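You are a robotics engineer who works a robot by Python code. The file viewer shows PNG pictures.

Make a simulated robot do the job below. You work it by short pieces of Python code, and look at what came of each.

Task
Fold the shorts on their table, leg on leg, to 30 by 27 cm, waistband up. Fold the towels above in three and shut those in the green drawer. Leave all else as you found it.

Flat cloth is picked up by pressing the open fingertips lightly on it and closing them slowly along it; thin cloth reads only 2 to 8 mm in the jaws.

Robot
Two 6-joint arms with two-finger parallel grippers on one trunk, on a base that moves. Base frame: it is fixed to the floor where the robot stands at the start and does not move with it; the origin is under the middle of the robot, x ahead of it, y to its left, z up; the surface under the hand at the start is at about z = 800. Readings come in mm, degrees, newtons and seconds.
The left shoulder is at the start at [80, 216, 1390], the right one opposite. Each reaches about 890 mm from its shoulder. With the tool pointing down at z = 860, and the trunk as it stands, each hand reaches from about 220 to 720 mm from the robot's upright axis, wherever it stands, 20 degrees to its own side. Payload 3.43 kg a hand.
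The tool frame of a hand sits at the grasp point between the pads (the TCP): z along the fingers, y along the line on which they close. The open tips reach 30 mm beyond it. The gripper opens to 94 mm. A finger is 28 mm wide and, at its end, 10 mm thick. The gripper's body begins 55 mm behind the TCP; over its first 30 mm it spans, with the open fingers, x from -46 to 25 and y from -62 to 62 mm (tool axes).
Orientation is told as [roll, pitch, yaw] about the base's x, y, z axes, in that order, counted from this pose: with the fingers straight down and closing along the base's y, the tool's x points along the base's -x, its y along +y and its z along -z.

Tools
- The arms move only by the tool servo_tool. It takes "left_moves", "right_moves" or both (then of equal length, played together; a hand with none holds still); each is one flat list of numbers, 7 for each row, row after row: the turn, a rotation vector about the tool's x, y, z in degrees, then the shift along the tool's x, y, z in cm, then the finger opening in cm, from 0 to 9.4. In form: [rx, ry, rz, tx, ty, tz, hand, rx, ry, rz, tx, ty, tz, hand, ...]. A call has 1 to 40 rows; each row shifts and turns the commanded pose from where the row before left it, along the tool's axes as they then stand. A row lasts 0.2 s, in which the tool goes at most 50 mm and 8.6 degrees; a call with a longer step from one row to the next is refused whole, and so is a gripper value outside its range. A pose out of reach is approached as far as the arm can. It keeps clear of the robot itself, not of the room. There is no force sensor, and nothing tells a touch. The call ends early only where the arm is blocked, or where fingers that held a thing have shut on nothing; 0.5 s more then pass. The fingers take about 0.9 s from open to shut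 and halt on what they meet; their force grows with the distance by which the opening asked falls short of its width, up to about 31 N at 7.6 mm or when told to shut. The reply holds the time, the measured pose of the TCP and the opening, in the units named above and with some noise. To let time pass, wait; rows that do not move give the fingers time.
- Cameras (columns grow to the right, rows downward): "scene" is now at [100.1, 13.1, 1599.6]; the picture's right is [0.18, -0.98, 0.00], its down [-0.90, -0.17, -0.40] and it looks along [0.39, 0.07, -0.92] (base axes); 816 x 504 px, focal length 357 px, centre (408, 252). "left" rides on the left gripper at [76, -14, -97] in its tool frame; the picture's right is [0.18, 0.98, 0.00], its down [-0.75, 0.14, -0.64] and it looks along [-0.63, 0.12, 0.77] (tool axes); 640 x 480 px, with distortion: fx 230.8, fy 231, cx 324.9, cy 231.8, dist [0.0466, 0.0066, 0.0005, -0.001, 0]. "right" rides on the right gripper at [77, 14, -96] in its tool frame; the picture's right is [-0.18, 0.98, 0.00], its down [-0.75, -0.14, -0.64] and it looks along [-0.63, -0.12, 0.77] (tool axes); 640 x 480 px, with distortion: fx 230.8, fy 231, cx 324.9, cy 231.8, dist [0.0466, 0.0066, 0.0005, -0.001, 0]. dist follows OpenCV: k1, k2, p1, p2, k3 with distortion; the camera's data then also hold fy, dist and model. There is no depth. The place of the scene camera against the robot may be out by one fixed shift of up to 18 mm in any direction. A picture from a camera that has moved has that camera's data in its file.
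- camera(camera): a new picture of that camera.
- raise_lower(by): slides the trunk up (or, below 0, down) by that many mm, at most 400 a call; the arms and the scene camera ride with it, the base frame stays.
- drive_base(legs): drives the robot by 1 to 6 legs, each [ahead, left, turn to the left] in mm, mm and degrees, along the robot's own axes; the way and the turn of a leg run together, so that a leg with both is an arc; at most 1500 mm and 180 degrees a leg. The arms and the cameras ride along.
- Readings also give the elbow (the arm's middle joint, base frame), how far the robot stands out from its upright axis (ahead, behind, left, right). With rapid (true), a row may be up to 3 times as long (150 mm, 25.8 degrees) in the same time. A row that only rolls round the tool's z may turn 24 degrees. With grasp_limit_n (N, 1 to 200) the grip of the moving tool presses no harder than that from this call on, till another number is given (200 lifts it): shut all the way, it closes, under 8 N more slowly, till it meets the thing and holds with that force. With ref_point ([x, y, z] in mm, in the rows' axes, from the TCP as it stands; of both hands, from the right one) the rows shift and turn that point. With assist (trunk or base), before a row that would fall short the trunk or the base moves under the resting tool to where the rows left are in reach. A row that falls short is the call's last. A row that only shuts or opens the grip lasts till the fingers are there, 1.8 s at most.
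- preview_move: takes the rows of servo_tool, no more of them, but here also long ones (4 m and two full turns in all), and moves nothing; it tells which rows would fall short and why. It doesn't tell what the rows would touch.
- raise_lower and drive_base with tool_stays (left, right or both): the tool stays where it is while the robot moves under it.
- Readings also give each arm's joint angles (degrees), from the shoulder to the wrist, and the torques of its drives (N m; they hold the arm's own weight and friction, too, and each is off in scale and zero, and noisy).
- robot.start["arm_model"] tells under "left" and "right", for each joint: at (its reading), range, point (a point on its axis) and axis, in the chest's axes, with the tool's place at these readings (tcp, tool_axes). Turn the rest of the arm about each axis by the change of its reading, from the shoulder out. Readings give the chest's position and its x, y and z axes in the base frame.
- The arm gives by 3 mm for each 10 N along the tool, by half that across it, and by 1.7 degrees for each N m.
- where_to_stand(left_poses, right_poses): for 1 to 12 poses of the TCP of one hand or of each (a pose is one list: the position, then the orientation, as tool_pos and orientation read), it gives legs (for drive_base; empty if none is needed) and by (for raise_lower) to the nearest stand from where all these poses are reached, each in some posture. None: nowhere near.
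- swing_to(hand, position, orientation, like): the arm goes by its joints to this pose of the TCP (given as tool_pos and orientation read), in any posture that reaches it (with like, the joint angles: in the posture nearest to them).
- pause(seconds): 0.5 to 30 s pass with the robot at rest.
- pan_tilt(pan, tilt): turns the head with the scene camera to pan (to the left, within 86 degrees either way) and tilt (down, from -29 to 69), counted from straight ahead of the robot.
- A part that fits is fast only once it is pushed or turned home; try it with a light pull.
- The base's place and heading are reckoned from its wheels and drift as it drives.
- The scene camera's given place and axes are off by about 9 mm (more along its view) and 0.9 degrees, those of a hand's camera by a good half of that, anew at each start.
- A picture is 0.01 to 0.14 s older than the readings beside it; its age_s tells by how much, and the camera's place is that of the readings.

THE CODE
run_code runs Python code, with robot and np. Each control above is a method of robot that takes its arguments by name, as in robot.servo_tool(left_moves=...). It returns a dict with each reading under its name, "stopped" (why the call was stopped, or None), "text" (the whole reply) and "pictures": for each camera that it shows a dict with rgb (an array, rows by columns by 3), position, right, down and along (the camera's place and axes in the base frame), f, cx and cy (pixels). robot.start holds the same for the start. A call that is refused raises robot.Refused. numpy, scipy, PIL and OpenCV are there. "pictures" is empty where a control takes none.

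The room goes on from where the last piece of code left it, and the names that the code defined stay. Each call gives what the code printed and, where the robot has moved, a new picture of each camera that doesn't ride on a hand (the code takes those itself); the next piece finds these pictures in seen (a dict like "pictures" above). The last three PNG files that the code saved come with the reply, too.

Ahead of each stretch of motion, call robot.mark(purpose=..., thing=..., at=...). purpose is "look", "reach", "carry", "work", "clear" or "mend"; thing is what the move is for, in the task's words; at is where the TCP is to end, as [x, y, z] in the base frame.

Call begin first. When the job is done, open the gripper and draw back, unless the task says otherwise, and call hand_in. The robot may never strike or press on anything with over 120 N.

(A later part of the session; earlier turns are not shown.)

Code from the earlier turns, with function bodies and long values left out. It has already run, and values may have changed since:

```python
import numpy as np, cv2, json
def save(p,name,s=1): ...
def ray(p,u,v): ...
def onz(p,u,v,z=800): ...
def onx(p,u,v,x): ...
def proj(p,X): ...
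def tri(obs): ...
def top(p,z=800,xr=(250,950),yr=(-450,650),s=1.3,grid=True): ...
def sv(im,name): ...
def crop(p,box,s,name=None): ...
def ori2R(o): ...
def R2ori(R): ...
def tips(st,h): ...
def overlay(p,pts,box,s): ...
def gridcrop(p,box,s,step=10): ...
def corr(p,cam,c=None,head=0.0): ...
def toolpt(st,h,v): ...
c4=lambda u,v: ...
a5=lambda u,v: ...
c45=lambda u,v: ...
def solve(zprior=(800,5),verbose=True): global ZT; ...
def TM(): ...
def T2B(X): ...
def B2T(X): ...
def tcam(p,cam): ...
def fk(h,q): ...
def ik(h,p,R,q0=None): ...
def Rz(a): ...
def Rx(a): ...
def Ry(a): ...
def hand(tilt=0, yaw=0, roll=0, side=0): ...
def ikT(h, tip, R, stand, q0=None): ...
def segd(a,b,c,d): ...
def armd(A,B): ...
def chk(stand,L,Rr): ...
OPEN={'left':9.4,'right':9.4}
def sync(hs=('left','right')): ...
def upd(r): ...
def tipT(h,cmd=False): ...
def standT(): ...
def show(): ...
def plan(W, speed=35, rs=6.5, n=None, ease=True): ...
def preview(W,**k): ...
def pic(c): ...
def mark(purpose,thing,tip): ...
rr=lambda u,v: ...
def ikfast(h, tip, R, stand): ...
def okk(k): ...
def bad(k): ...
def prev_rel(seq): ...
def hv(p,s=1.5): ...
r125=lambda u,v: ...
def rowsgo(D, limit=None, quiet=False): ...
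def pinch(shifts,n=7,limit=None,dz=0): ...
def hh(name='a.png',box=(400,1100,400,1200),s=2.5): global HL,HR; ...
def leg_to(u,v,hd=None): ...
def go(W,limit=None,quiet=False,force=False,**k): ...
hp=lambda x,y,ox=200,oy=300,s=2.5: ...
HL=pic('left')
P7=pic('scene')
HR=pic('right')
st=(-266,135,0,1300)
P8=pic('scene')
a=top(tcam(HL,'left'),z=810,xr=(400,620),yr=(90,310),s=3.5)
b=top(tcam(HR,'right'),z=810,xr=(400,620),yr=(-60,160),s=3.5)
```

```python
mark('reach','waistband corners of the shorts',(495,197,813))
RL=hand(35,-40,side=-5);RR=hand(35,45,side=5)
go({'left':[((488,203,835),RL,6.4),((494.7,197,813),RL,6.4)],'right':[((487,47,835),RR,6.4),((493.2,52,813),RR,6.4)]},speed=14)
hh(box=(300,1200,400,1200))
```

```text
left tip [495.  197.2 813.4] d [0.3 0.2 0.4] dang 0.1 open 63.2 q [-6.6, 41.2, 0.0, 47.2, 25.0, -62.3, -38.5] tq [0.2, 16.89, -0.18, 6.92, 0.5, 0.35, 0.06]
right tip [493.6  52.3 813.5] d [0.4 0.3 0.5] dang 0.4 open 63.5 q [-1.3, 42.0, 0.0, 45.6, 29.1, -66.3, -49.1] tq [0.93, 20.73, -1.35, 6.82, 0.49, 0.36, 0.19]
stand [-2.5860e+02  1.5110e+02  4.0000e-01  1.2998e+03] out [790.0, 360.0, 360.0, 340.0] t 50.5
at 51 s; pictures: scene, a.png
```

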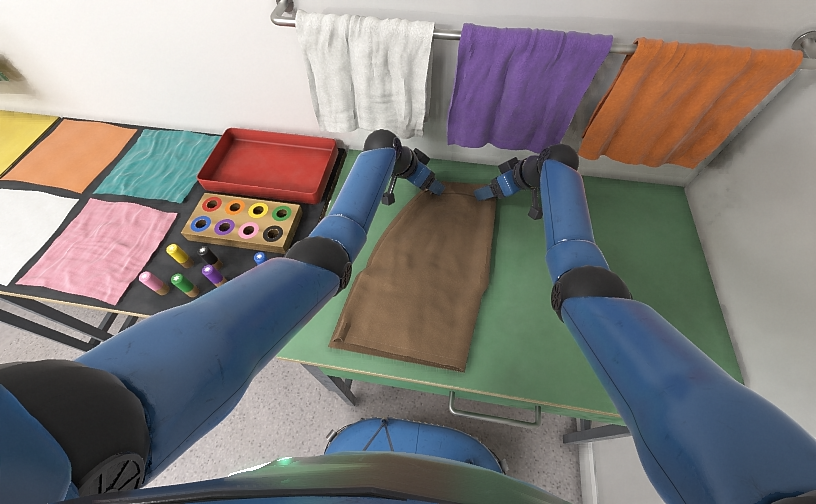

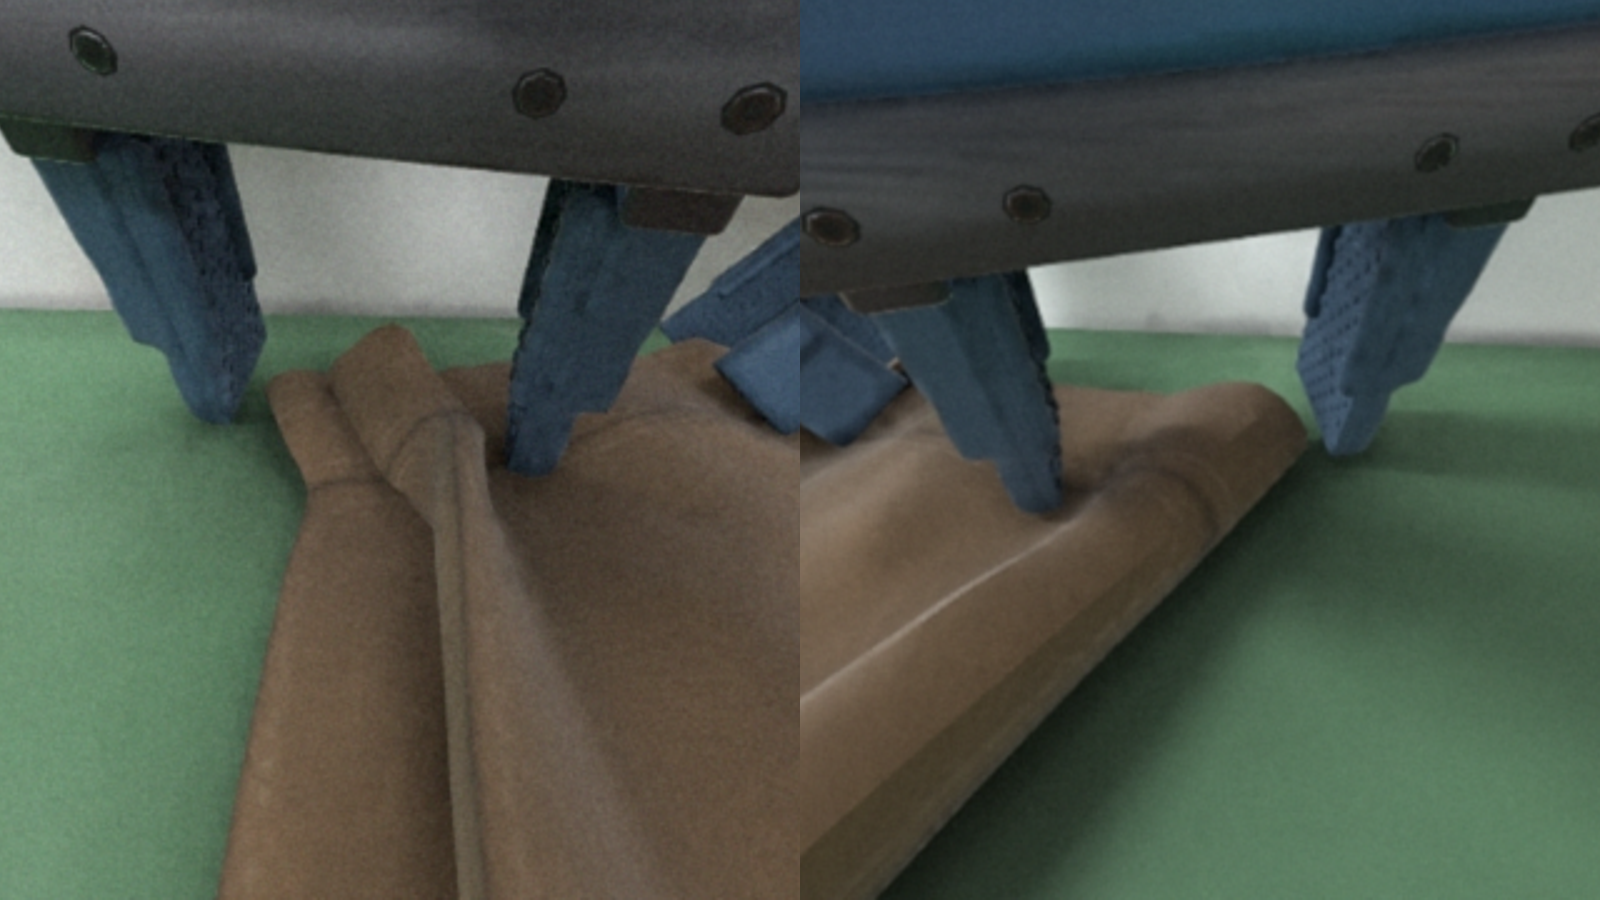

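```python
def pinch(shifts,n=7,limit=None,dz=0,dz0=0):
    D={}
    for h,sft in shifts.items():
        t,R=tipT(h,True);o0=OPEN[h];os=list(np.linspace(o0,1.5,n+1)[1:])+[0,0,0,0]
        fr=[min(1,(o0-o)/(o0-0.8)) for o in os]
        D[h]=[(t+np.array(sft,float)*f+[0,0,dz0+dz*f],None,o) for f,o in zip(fr,os)]
    return rowsgo(D,limit=limit)
mark('work','pinch the waistband corners',(482,182,813))
pinch({'left':(-0.643*20,-0.766*20,0),'right':(-0.707*20,0.707*20,0)},n=8,dz0=-0.7,dz=0.7)
hh(box=(300,1200,400,1200))
```

```text
left tip [481.5 182.4 814.1] d [-0.3  0.7  1.1] dang 0.4 open 7.4 q [-8.3, 38.2, 0.0, 52.7, 23.4, -63.8, -35.3] tq [0.47, 15.36, -0.01, 5.8, 0.34, 0.17, -0.06]
right tip [478.2  66.7 814. ] d [-0.9  0.6  1. ] dang 0.2 open 4.7 q [-2.7, 38.5, 0.0, 52.2, 28.1, -68.5, -46.1] tq [1.23, 19.0, -1.41, 5.47, 0.34, 0.26, 0.15]
stand [-2.5860e+02  1.5110e+02  4.0000e-01  1.2998e+03] out [760.0, 360.0, 360.0, 340.0] t 53.1
at 53 s; pictures: scene, a.png
```

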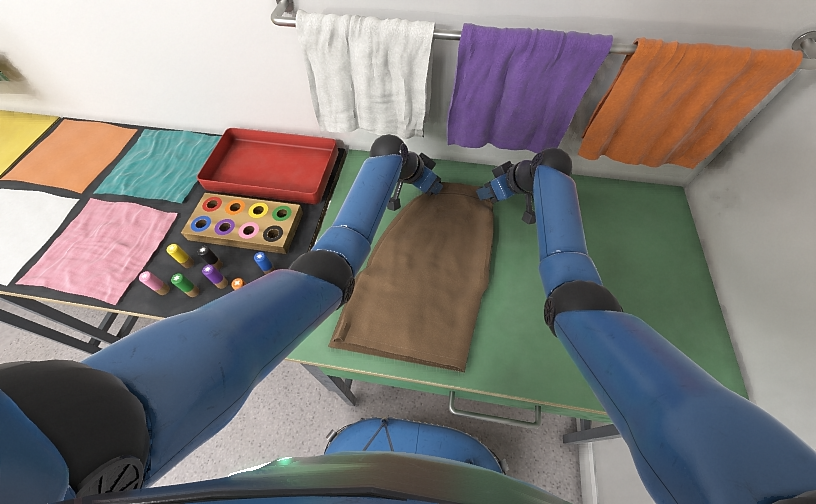

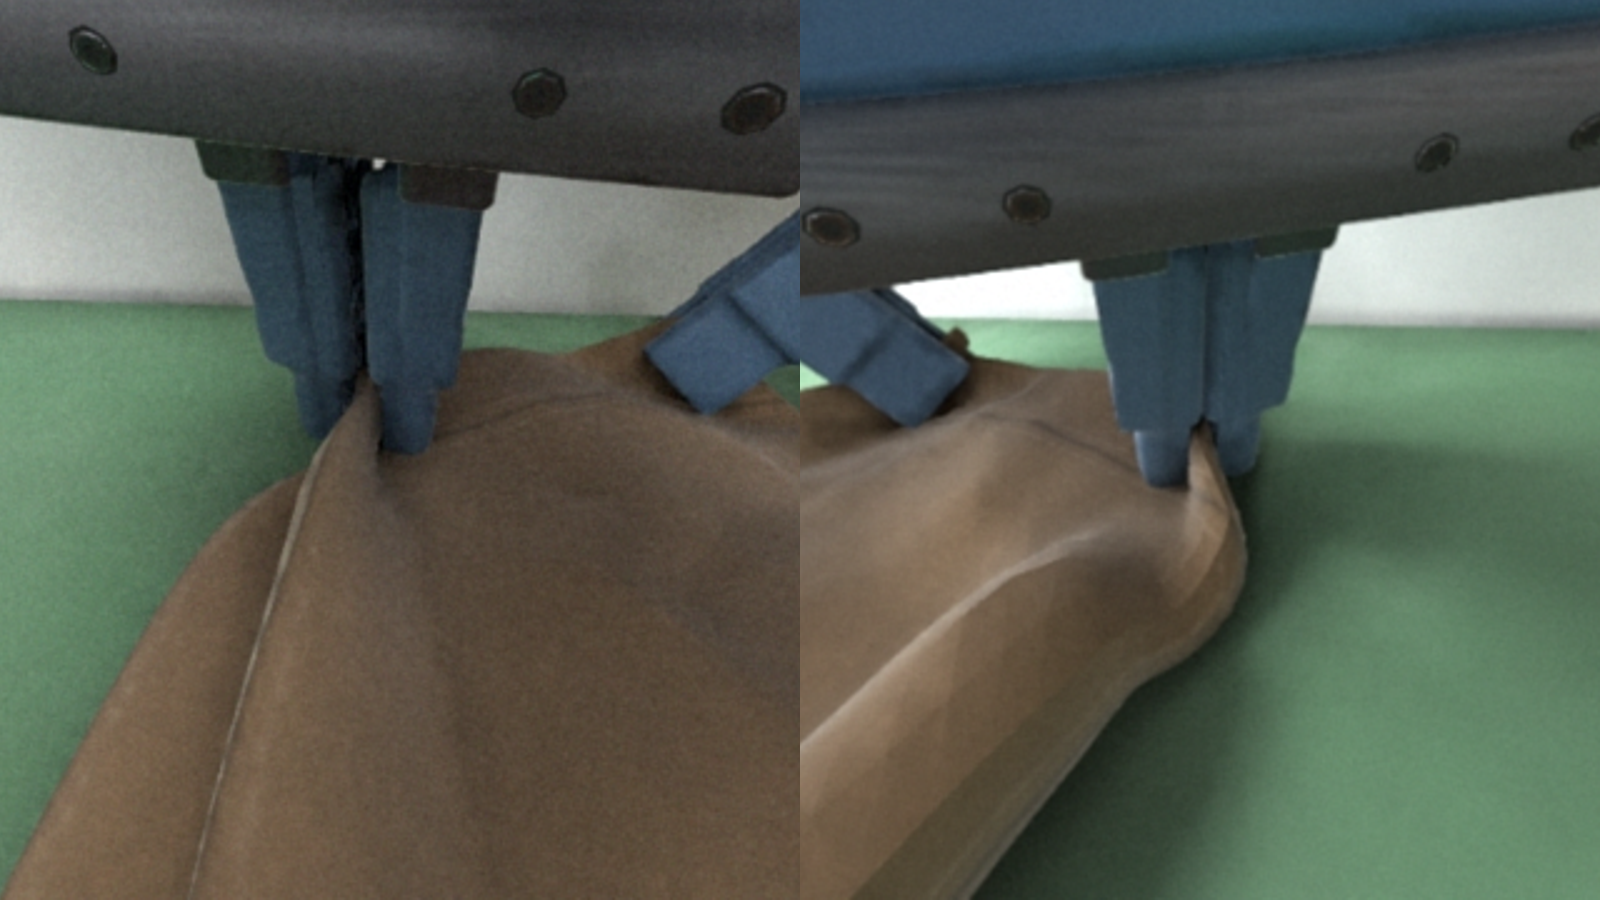

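```python
mark('work','fold the waistband down onto the legs',(380,192,925))
go({'left':[((450,187,862),None),((385,192,925),Ry(-5)@Rz(-2)@RL)],'right':[((447,66,862),None),((380,71,925),Ry(-5)@Rz(-2)@RR)]},speed=22)
HL=pic('left');HR=pic('right');sv(np.hstack([hv(HL,1.25),hv(HR,1.25)]),'a.png')
```

```text
left tip [384.3 192.  924.6] d [-0.7  0.  -0.4] dang 0.3 open 7.4 q [-8.5, 21.9, 0.0, 98.9, 21.6, -87.9, -27.3] tq [0.64, 12.73, 0.01, 6.7, 0.29, 0.61, -0.03]
right tip [379.3  71.7 924.9] d [-0.7  0.7 -0.1] dang 0.2 open 4.7 q [-4.6, 20.9, 0.0, 100.7, 23.8, -90.3, -31.2] tq [1.92, 15.93, -1.28, 6.2, 0.4, 0.58, 0.12]
stand [-2.5860e+02  1.5110e+02  4.0000e-01  1.2998e+03] out [660.0, 360.0, 360.0, 340.0] t 55.3
at 56 s; pictures: scene, a.png
```

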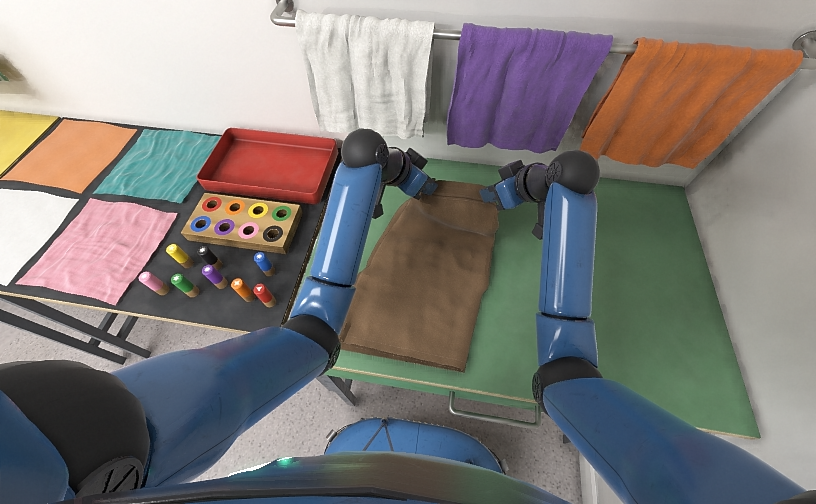

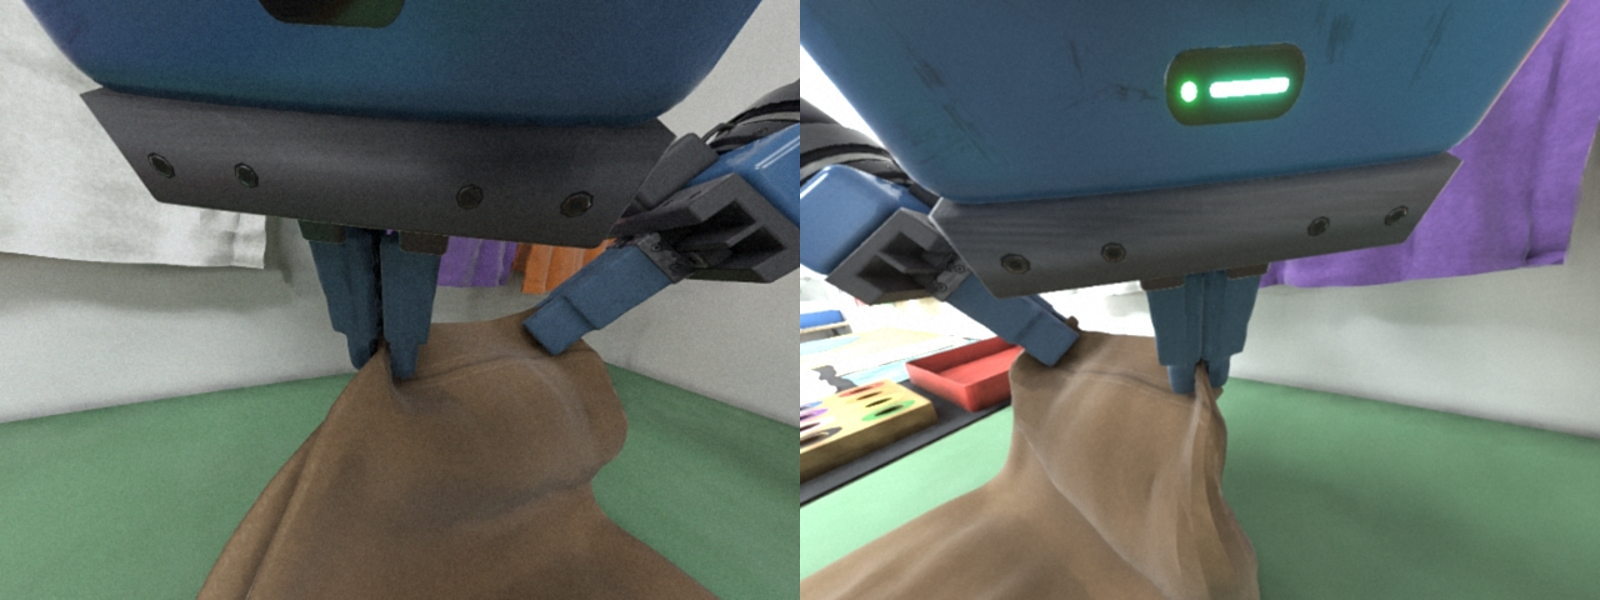

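```python
def lowpts(h,tip,R):
    cam=(76,-14,-127) if h=='left' else (77,14,-126)
    P={'cam':cam,'b1':(25,62,-85),'b2':(25,-62,-85),'b3':(-46,62,-85),'b4':(-46,-62,-85),'wr':(0,0,-235)}
    return {k:(np.array(tip)+R@np.array(v)).round().tolist() for k,v in P.items()}
RL2=Rz(-8)@Ry(-28)@RL;RR2=Rz(-8)@Ry(-28)@RR
print(lowpts('left',(82,213,835),RL2),lowpts('right',(67,95,835),RR2))
mark('work','fold the waistband down onto the legs',(105,211,870))
W={'left':[((285,199,965),Rz(-4)@Ry(-14)@RL),((175,206,935),Rz(-6)@Ry(-23)@RL),((108,212,872),RL2)],
   'right':[((275,78,968),Rz(-4)@Ry(-14)@RR),((162,86,937),Rz(-6)@Ry(-23)@RR),((92,92,872),RR2)]}
go(W,speed=25)
HL=pic('left');HR=pic('right');sv(np.hstack([hv(HL,1.25),hv(HR,1.25)]),'a.png')
P9=pic('scene');sv(top(tcam(P9,'scene'),z=812,xr=(-60,420),yr=(-100,470),s=2),'t0.png')
```

```text
{'cam': [-31.0, 310.0, 838.0], 'b1': [63.0, 312.0, 874.0], 'b2': [-24.0, 229.0, 846.0], 'b3': [81.0, 275.0, 932.0], 'b4': [-7.0, 191.0, 904.0], 'wr': [-74.0, 335.0, 961.0]} {'cam': [-62.0, 23.0, 840.0], 'b1': [-40.0, 101.0, 847.0], 'b2': [29.0, 3.0, 878.0], 'b3': [-16.0, 137.0, 903.0], 'b4': [54.0, 39.0, 934.0], 'wr': [-110.0, 12.0, 965.0]}
left tip [107.8 211.9 871.8] d [-0.2 -0.1 -0.2] dang 0.1 open 7.1 q [-12.3, -36.8, 0.0, 135.4, 29.8, -47.9, -51.0] tq [0.25, -4.59, 0.2, 7.73, 0.42, 0.91, 0.02]
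right tip [ 91.4  92.7 871.6] d [-0.6  0.7 -0.4] dang 0.2 open 4.7 q [-40.4, -39.1, 0.0, 137.0, -18.1, -44.0, 3.9] tq [0.68, -1.84, -1.44, 7.54, -0.26, 0.83, 0.15]
stand [-2.5860e+02  1.5110e+02  4.0000e-01  1.2998e+03] out [380.0, 360.0, 360.0, 420.0] t 59.0
at 59 s; pictures: scene, a.png, t0.png
```

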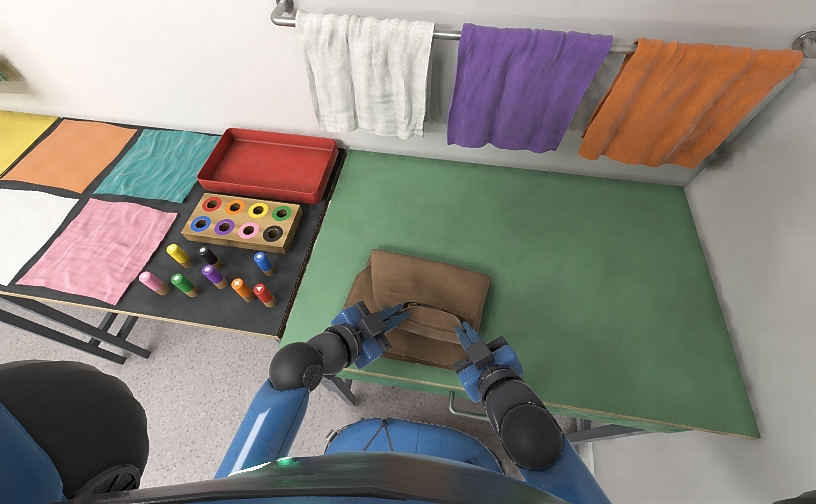

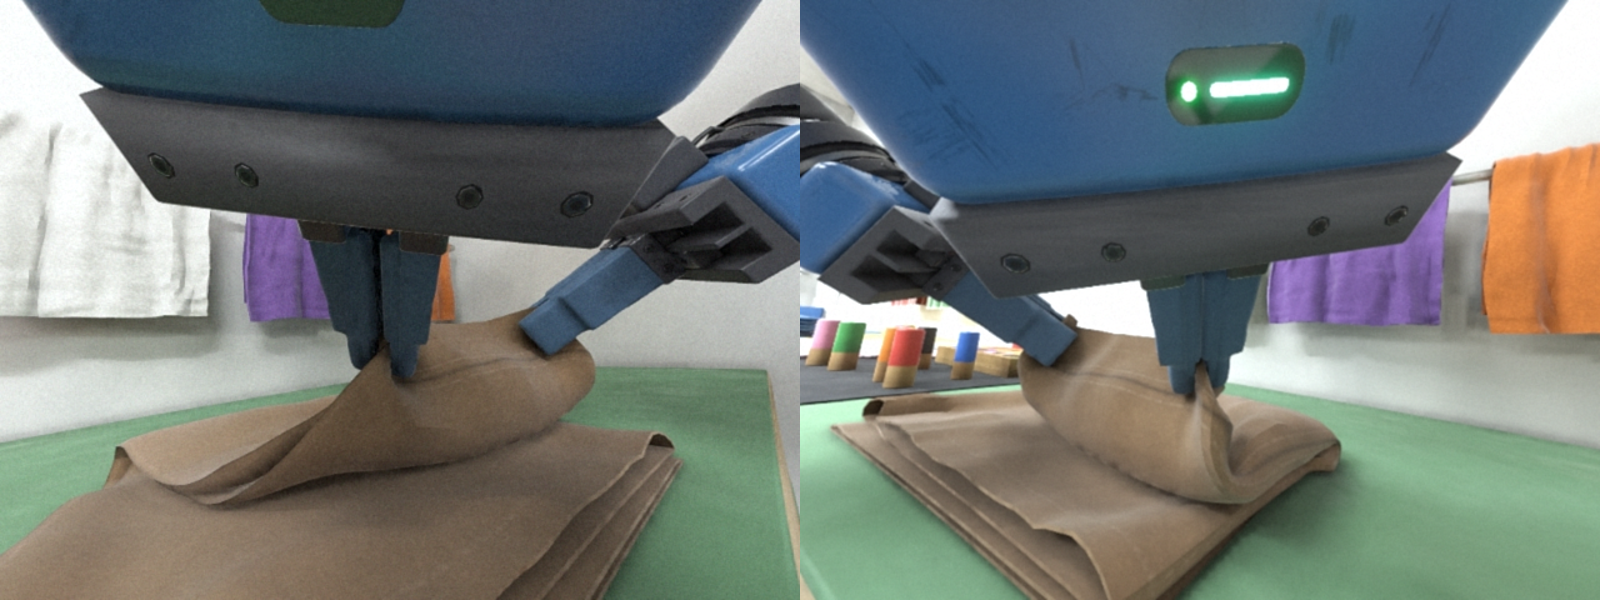

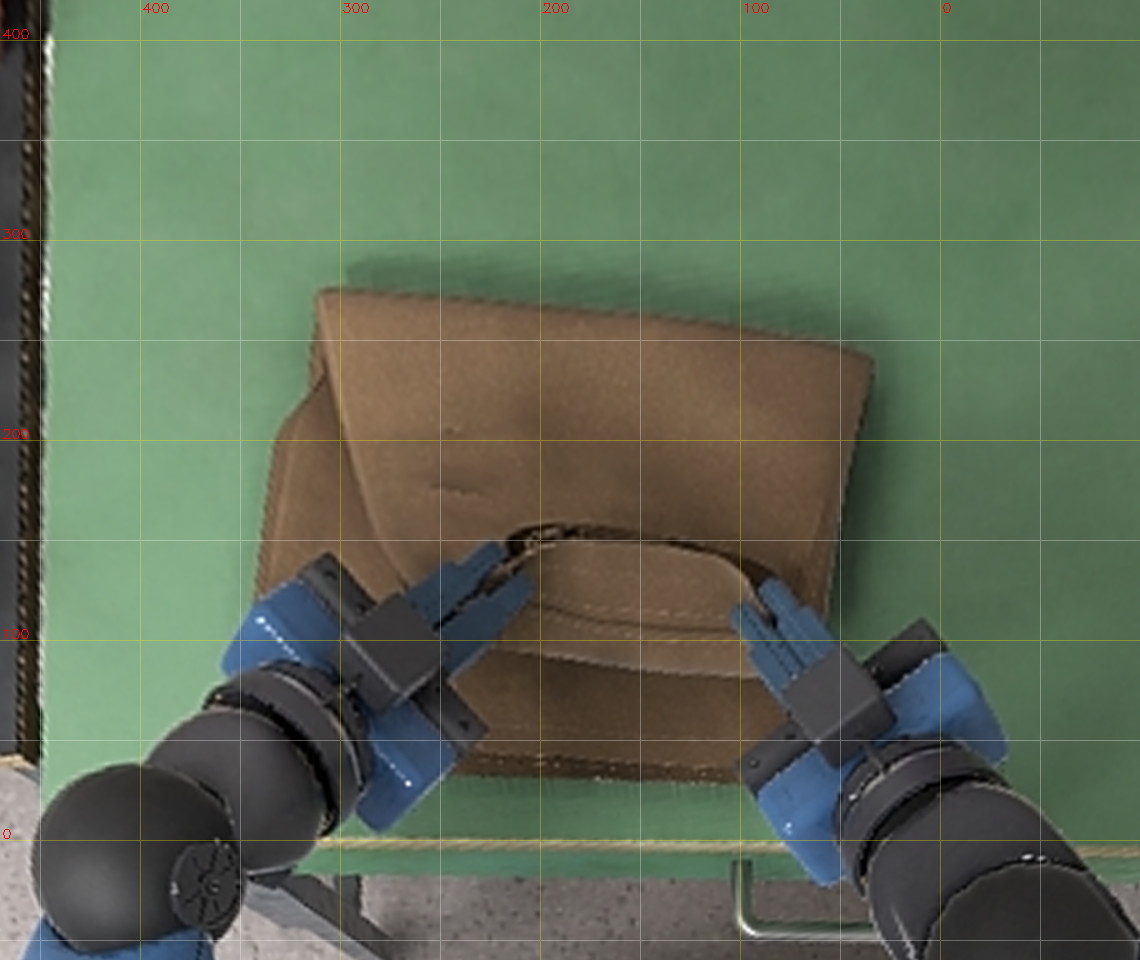

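```python
mark('mend','fold line of the shorts',(275,200,985))
W={'left':[((165,208,945),Rz(-7)@Ry(-28)@RL),((245,202,1000),Rz(-5)@Ry(-26)@RL),((283,199,985),Rz(-4)@Ry(-26)@RL)],
   'right':[((155,88,947),Rz(-7)@Ry(-28)@RR),((240,82,1004),Rz(-5)@Ry(-26)@RR),((280,79,989),Rz(-4)@Ry(-26)@RR)]}
go(W,speed=25)
HL=pic('left');HR=pic('right');sv(np.hstack([hv(HL,1.25),hv(HR,1.25)]),'a.png')
P9=pic('scene');sv(top(tcam(P9,'scene'),z=812,xr=(-60,420),yr=(-100,470),s=2),'t0.png')
```

```text
left tip [283.2 199.  985.2] d [ 0.2 -0.   0.2] dang 0.2 open 7.1 q [-9.8, 0.5, 0.0, 130.2, 21.2, -78.3, -33.4] tq [0.42, 5.94, -0.09, 6.84, 0.31, 0.89, 0.0]
right tip [279.4  79.2 989. ] d [-0.6  0.2  0. ] dang 0.1 open 4.7 q [-10.1, -0.2, 0.0, 132.8, 16.4, -80.1, -31.1] tq [1.34, 9.25, -1.36, 5.91, 0.3, 1.04, 0.09]
stand [-2.5860e+02  1.5110e+02  4.0000e-01  1.2998e+03] out [550.0, 360.0, 360.0, 340.0] t 62.1
at 62 s; pictures: scene, a.png, t0.png
```

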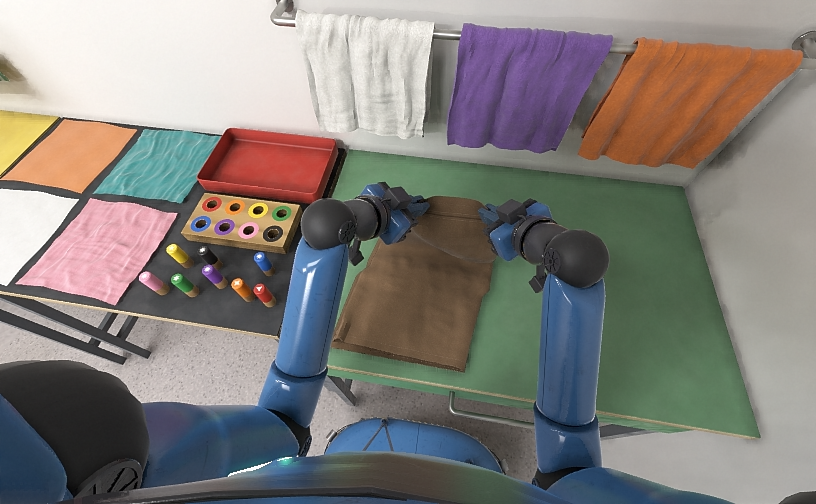

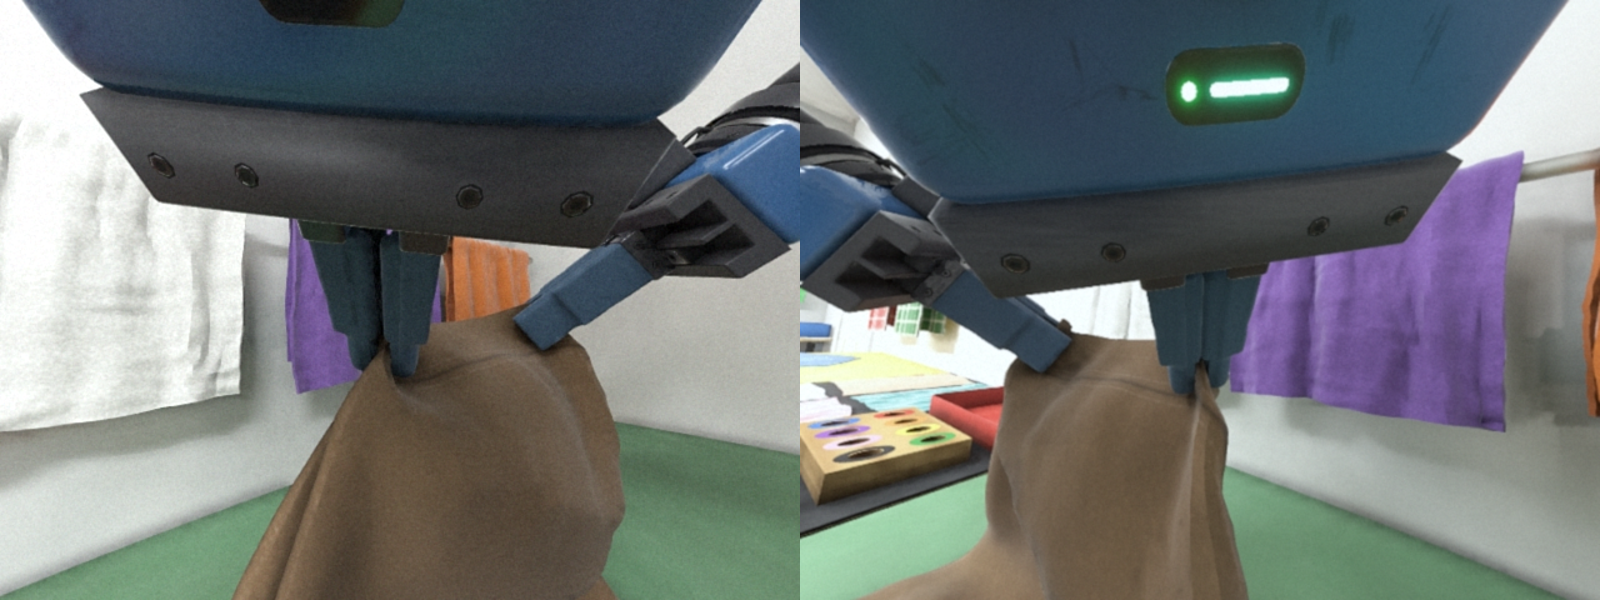

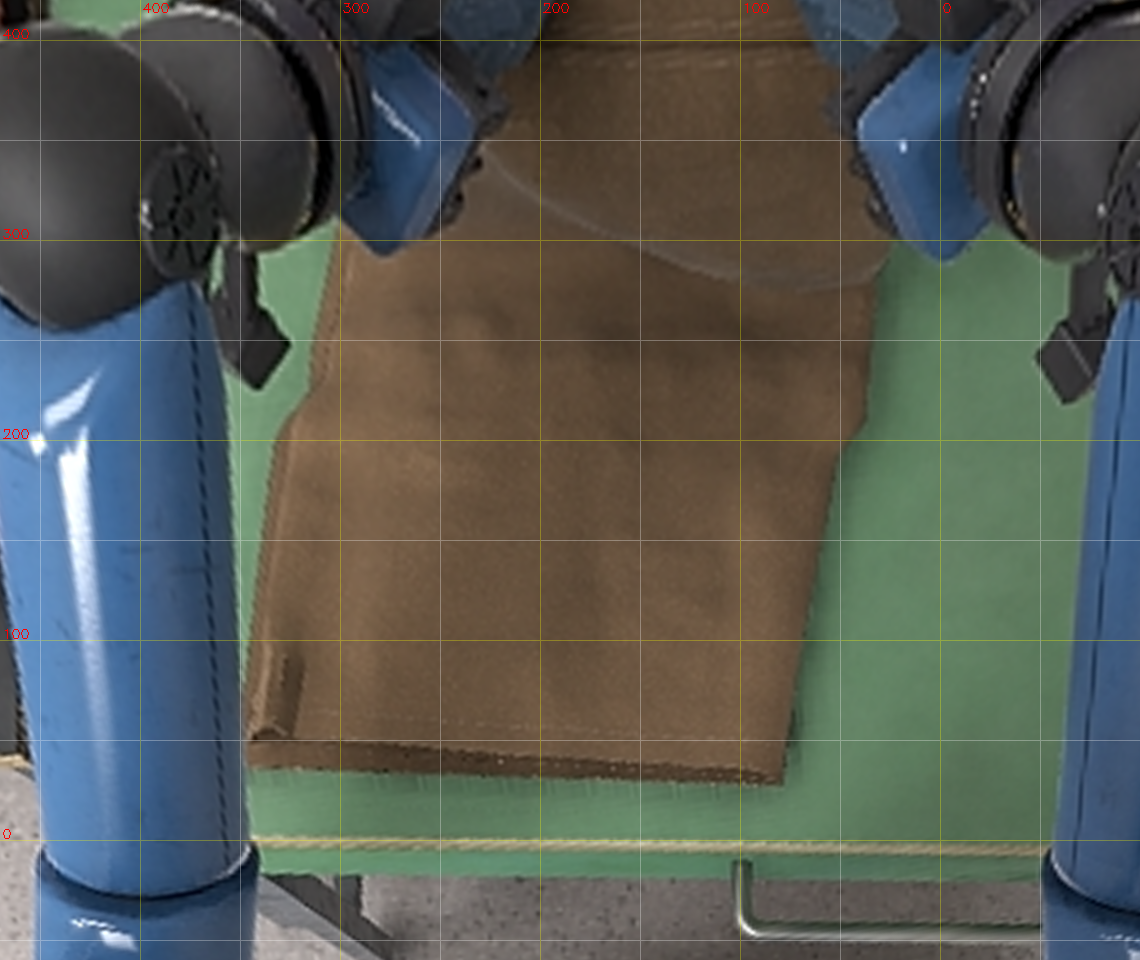

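```python
mark('work','fold the waistband down onto the legs',(150,212,875))
W={'left':[((222,205,935),Rz(-6)@Ry(-27)@RL),((152,212,875),RL2)],
   'right':[((217,85,937),Rz(-6)@Ry(-27)@RR),((145,92,875),RR2)]}
go(W,speed=22)
HL=pic('left');HR=pic('right');sv(np.hstack([hv(HL,1.25),hv(HR,1.25)]),'a.png')
P9=pic('scene');sv(top(tcam(P9,'scene'),z=815,xr=(-60,420),yr=(-100,470),s=2),'t0.png')
```

```text
left tip [151.8 212.1 874.9] d [-0.2  0.1 -0.1] dang 0.2 open 7.1 q [-9.4, -28.9, 0.0, 132.1, 30.3, -53.3, -51.1] tq [-0.02, -1.47, -0.29, 7.57, 0.47, 0.73, 0.01]
right tip [144.2  92.7 875.3] d [-0.8  0.7  0.3] dang 0.1 open 4.7 q [-28.4, -30.9, 0.0, 133.9, -3.6, -46.7, -13.4] tq [0.7, 0.07, -1.29, 6.98, -0.06, 1.0, 0.17]
stand [-2.5860e+02  1.5110e+02  4.0000e-01  1.2998e+03] out [420.0, 360.0, 360.0, 360.0] t 64.7
at 65 s; pictures: scene, a.png, t0.png
```

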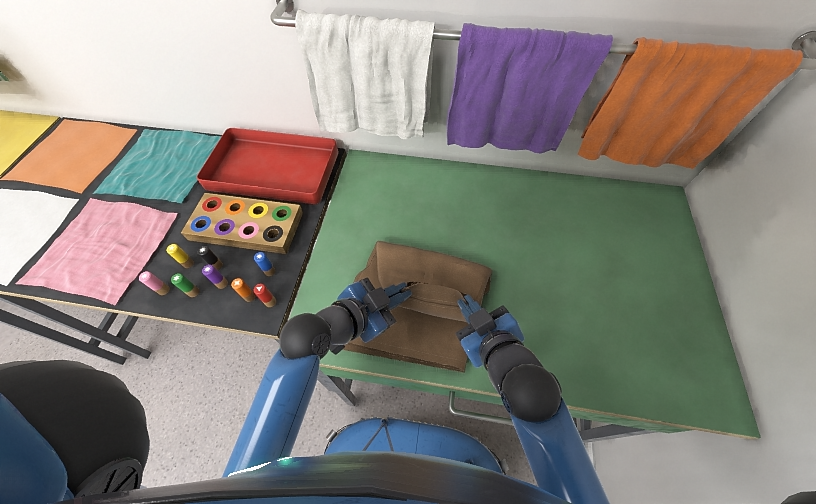

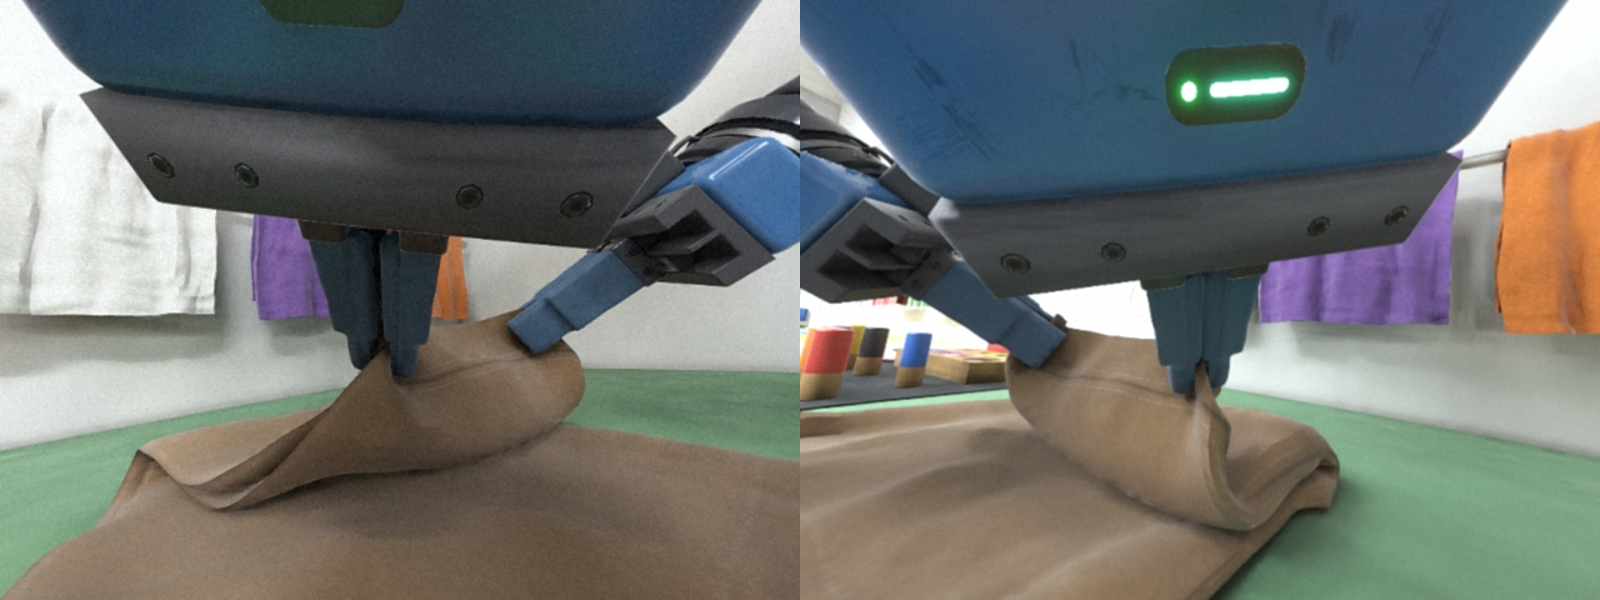

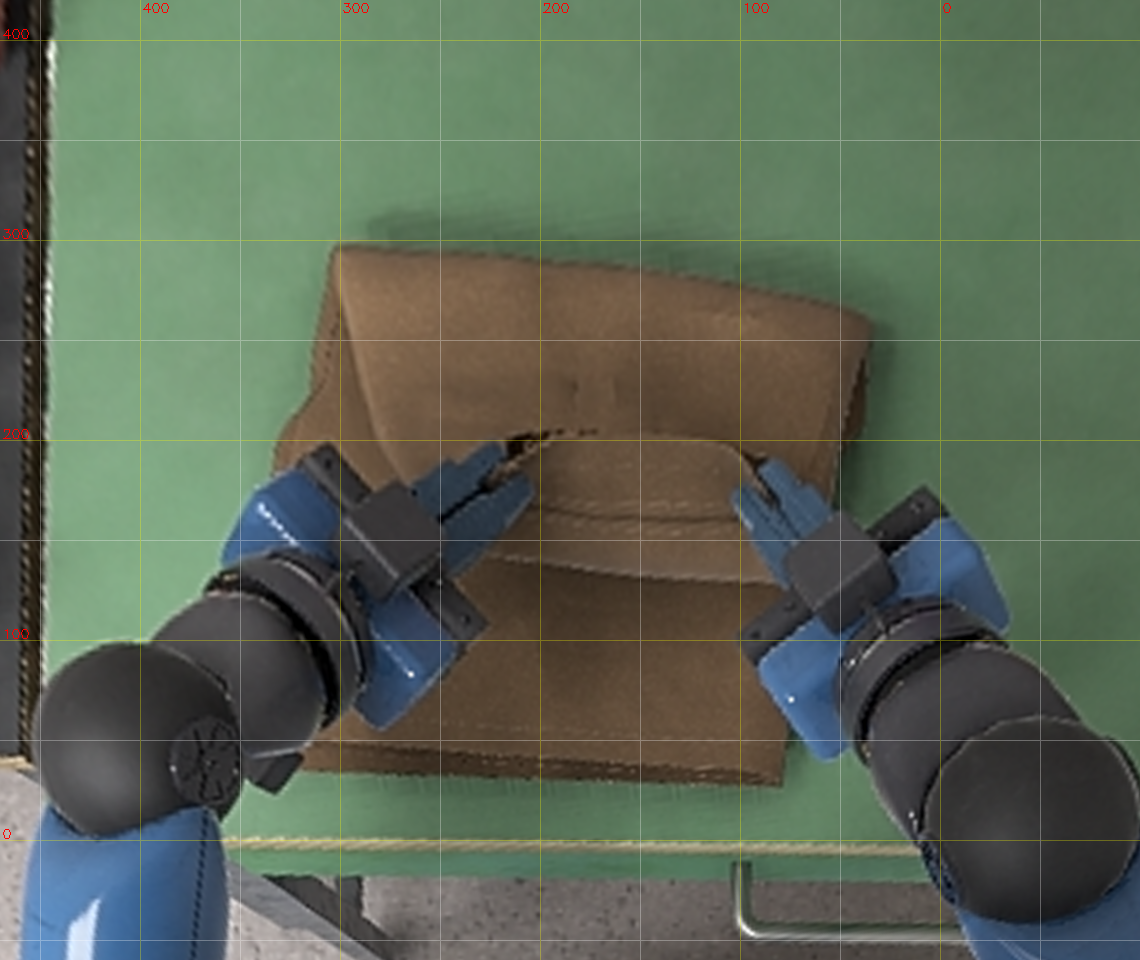

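```python
mark('work','lay the waistband on the legs',(97,216,833))
go({'left':[((122,214,850),None),((97,216,833),None)],'right':[((118,94,850),None),((95,96,833),None)]},speed=15)
HL=pic('left');HR=pic('right');sv(np.hstack([hv(HL,1.25),hv(HR,1.25)]),'a.png')
P9=pic('scene');sv(top(tcam(P9,'scene'),z=815,xr=(-60,420),yr=(-100,470),s=2),'t0.png')
```

```text
left tip [ 96.7 216.2 833.6] d [-0.3  0.2  0.6] dang 0.2 open 7.4 q [-11.6, -38.7, 0.0, 129.1, 34.8, -41.2, -58.0] tq [0.73, -4.89, 0.06, 6.52, 0.41, 0.39, -0.03]
right tip [ 94.5  96.9 833.6] d [-0.5  0.9  0.6] dang 0.2 open 4.7 q [-41.1, -37.9, 0.0, 129.5, -21.6, -38.1, 8.5] tq [1.41, -2.79, -1.36, 6.15, 0.01, 0.41, 0.12]
stand [-2.5860e+02  1.5110e+02  4.0000e-01  1.2998e+03] out [370.0, 360.0, 360.0, 420.0] t 66.4
at 67 s; pictures: scene, a.png, t0.png
```

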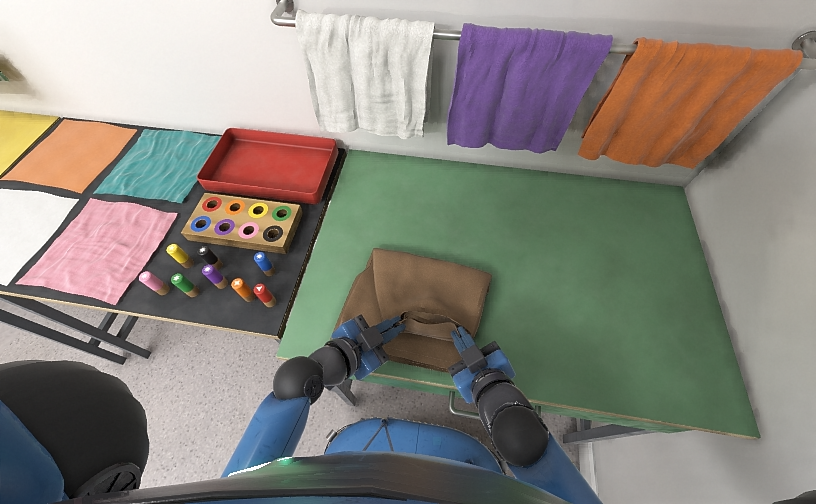

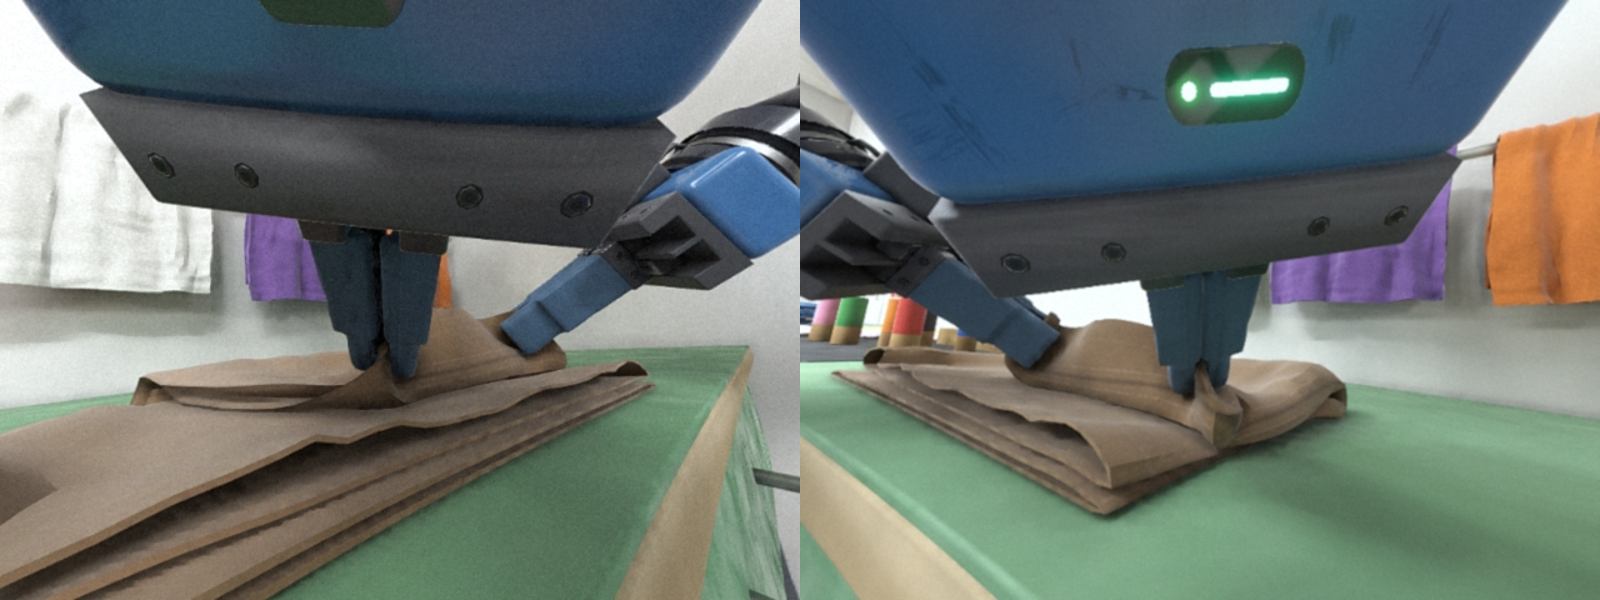

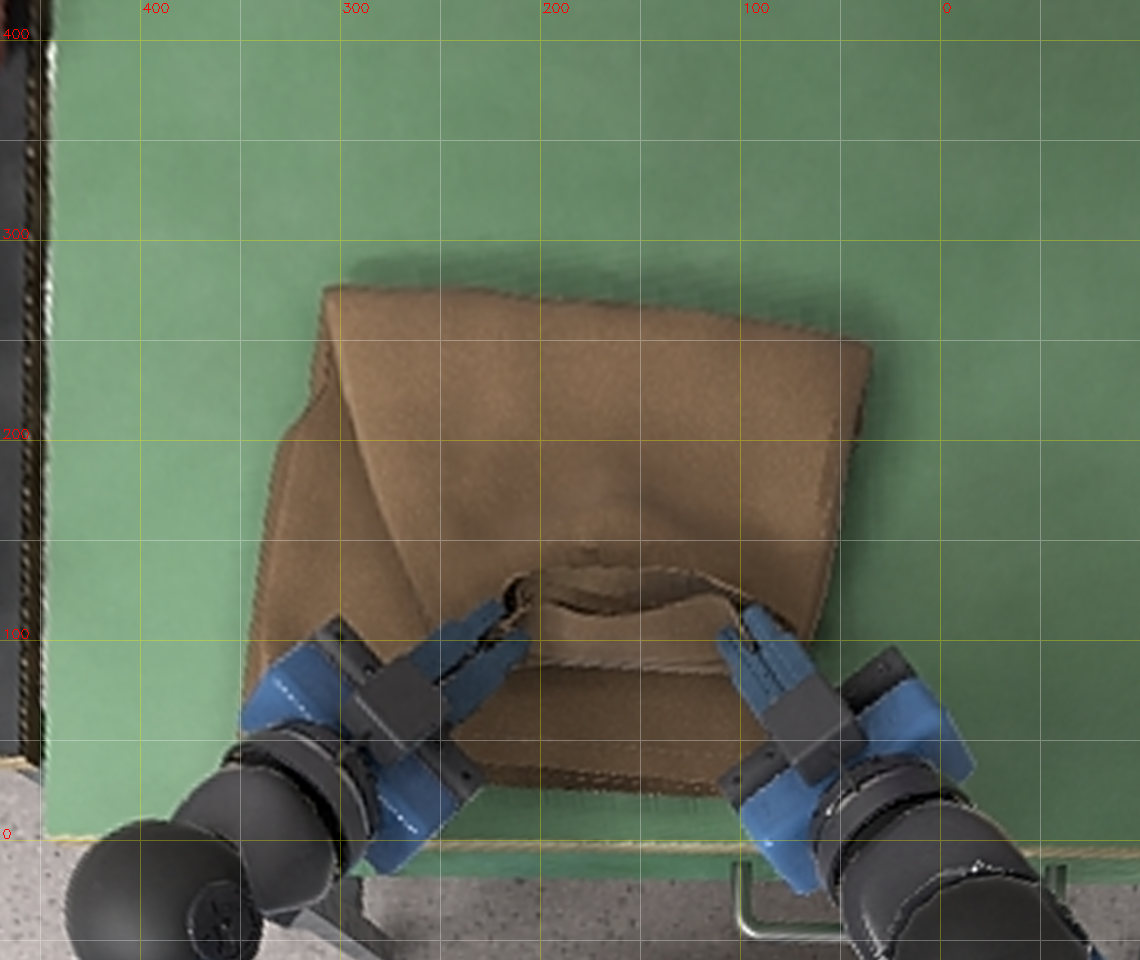

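```python
mark('clear','shorts',(30,265,885))
tl,Rl=tipT('left',True);tr,Rr=tipT('right',True)
rowsgo({'left':[(tl+[0,0,3],None,2.4),(tl+[0,0,6],None,2.4),(tl+[-2,0,6],None,2.4),(tl+[-12,3,6],None,2.4),(tl+[-30,10,7],None,2.4),(tl+[-50,22,14],None,2.4),(tl+[-62,38,32],None,2.4),(tl+[-66,48,50],None,2.4)],
        'right':[(tr+[0,0,3],None,2.4),(tr+[0,0,6],None,2.4),(tr+[-2,0,6],None,2.4),(tr+[-12,-3,6],None,2.4),(tr+[-28,-10,7],None,2.4),(tr+[-42,-24,12],None,2.4),(tr+[-48,-45,26],None,2.4),(tr+[-48,-60,38],None,2.4)]})
HL=pic('left');HR=pic('right');sv(np.hstack([hv(HL,1.25),hv(HR,1.25)]),'a.png')
P9=pic('scene');sv(top(tcam(P9,'scene'),z=815,xr=(-60,420),yr=(-100,470),s=2),'t0.png')
```

```text
left tip [ 37.1 252.1 861.8] d [  6.1 -11.9 -21.2] dang 0.1 open 24.2 q [11.2, -50.6, 0.0, 137.7, 51.7, -54.6, -83.5] tq [0.42, -7.91, -0.18, 6.69, 0.89, 0.27, 0.0]
right tip [ 46.8  52.2 859.2] d [ -0.2  16.2 -11.8] dang 0.2 open 23.6 q [-38.6, -50.6, 0.0, 137.9, -20.5, -33.1, 7.1] tq [0.48, -4.62, -1.41, 6.89, -0.16, 0.98, 0.16]
stand [-2.5850e+02  1.5120e+02  4.0000e-01  1.2998e+03] out [320.0, 360.0, 360.0, 450.0] t 69.0
at 69 s; pictures: scene, a.png, t0.png
```

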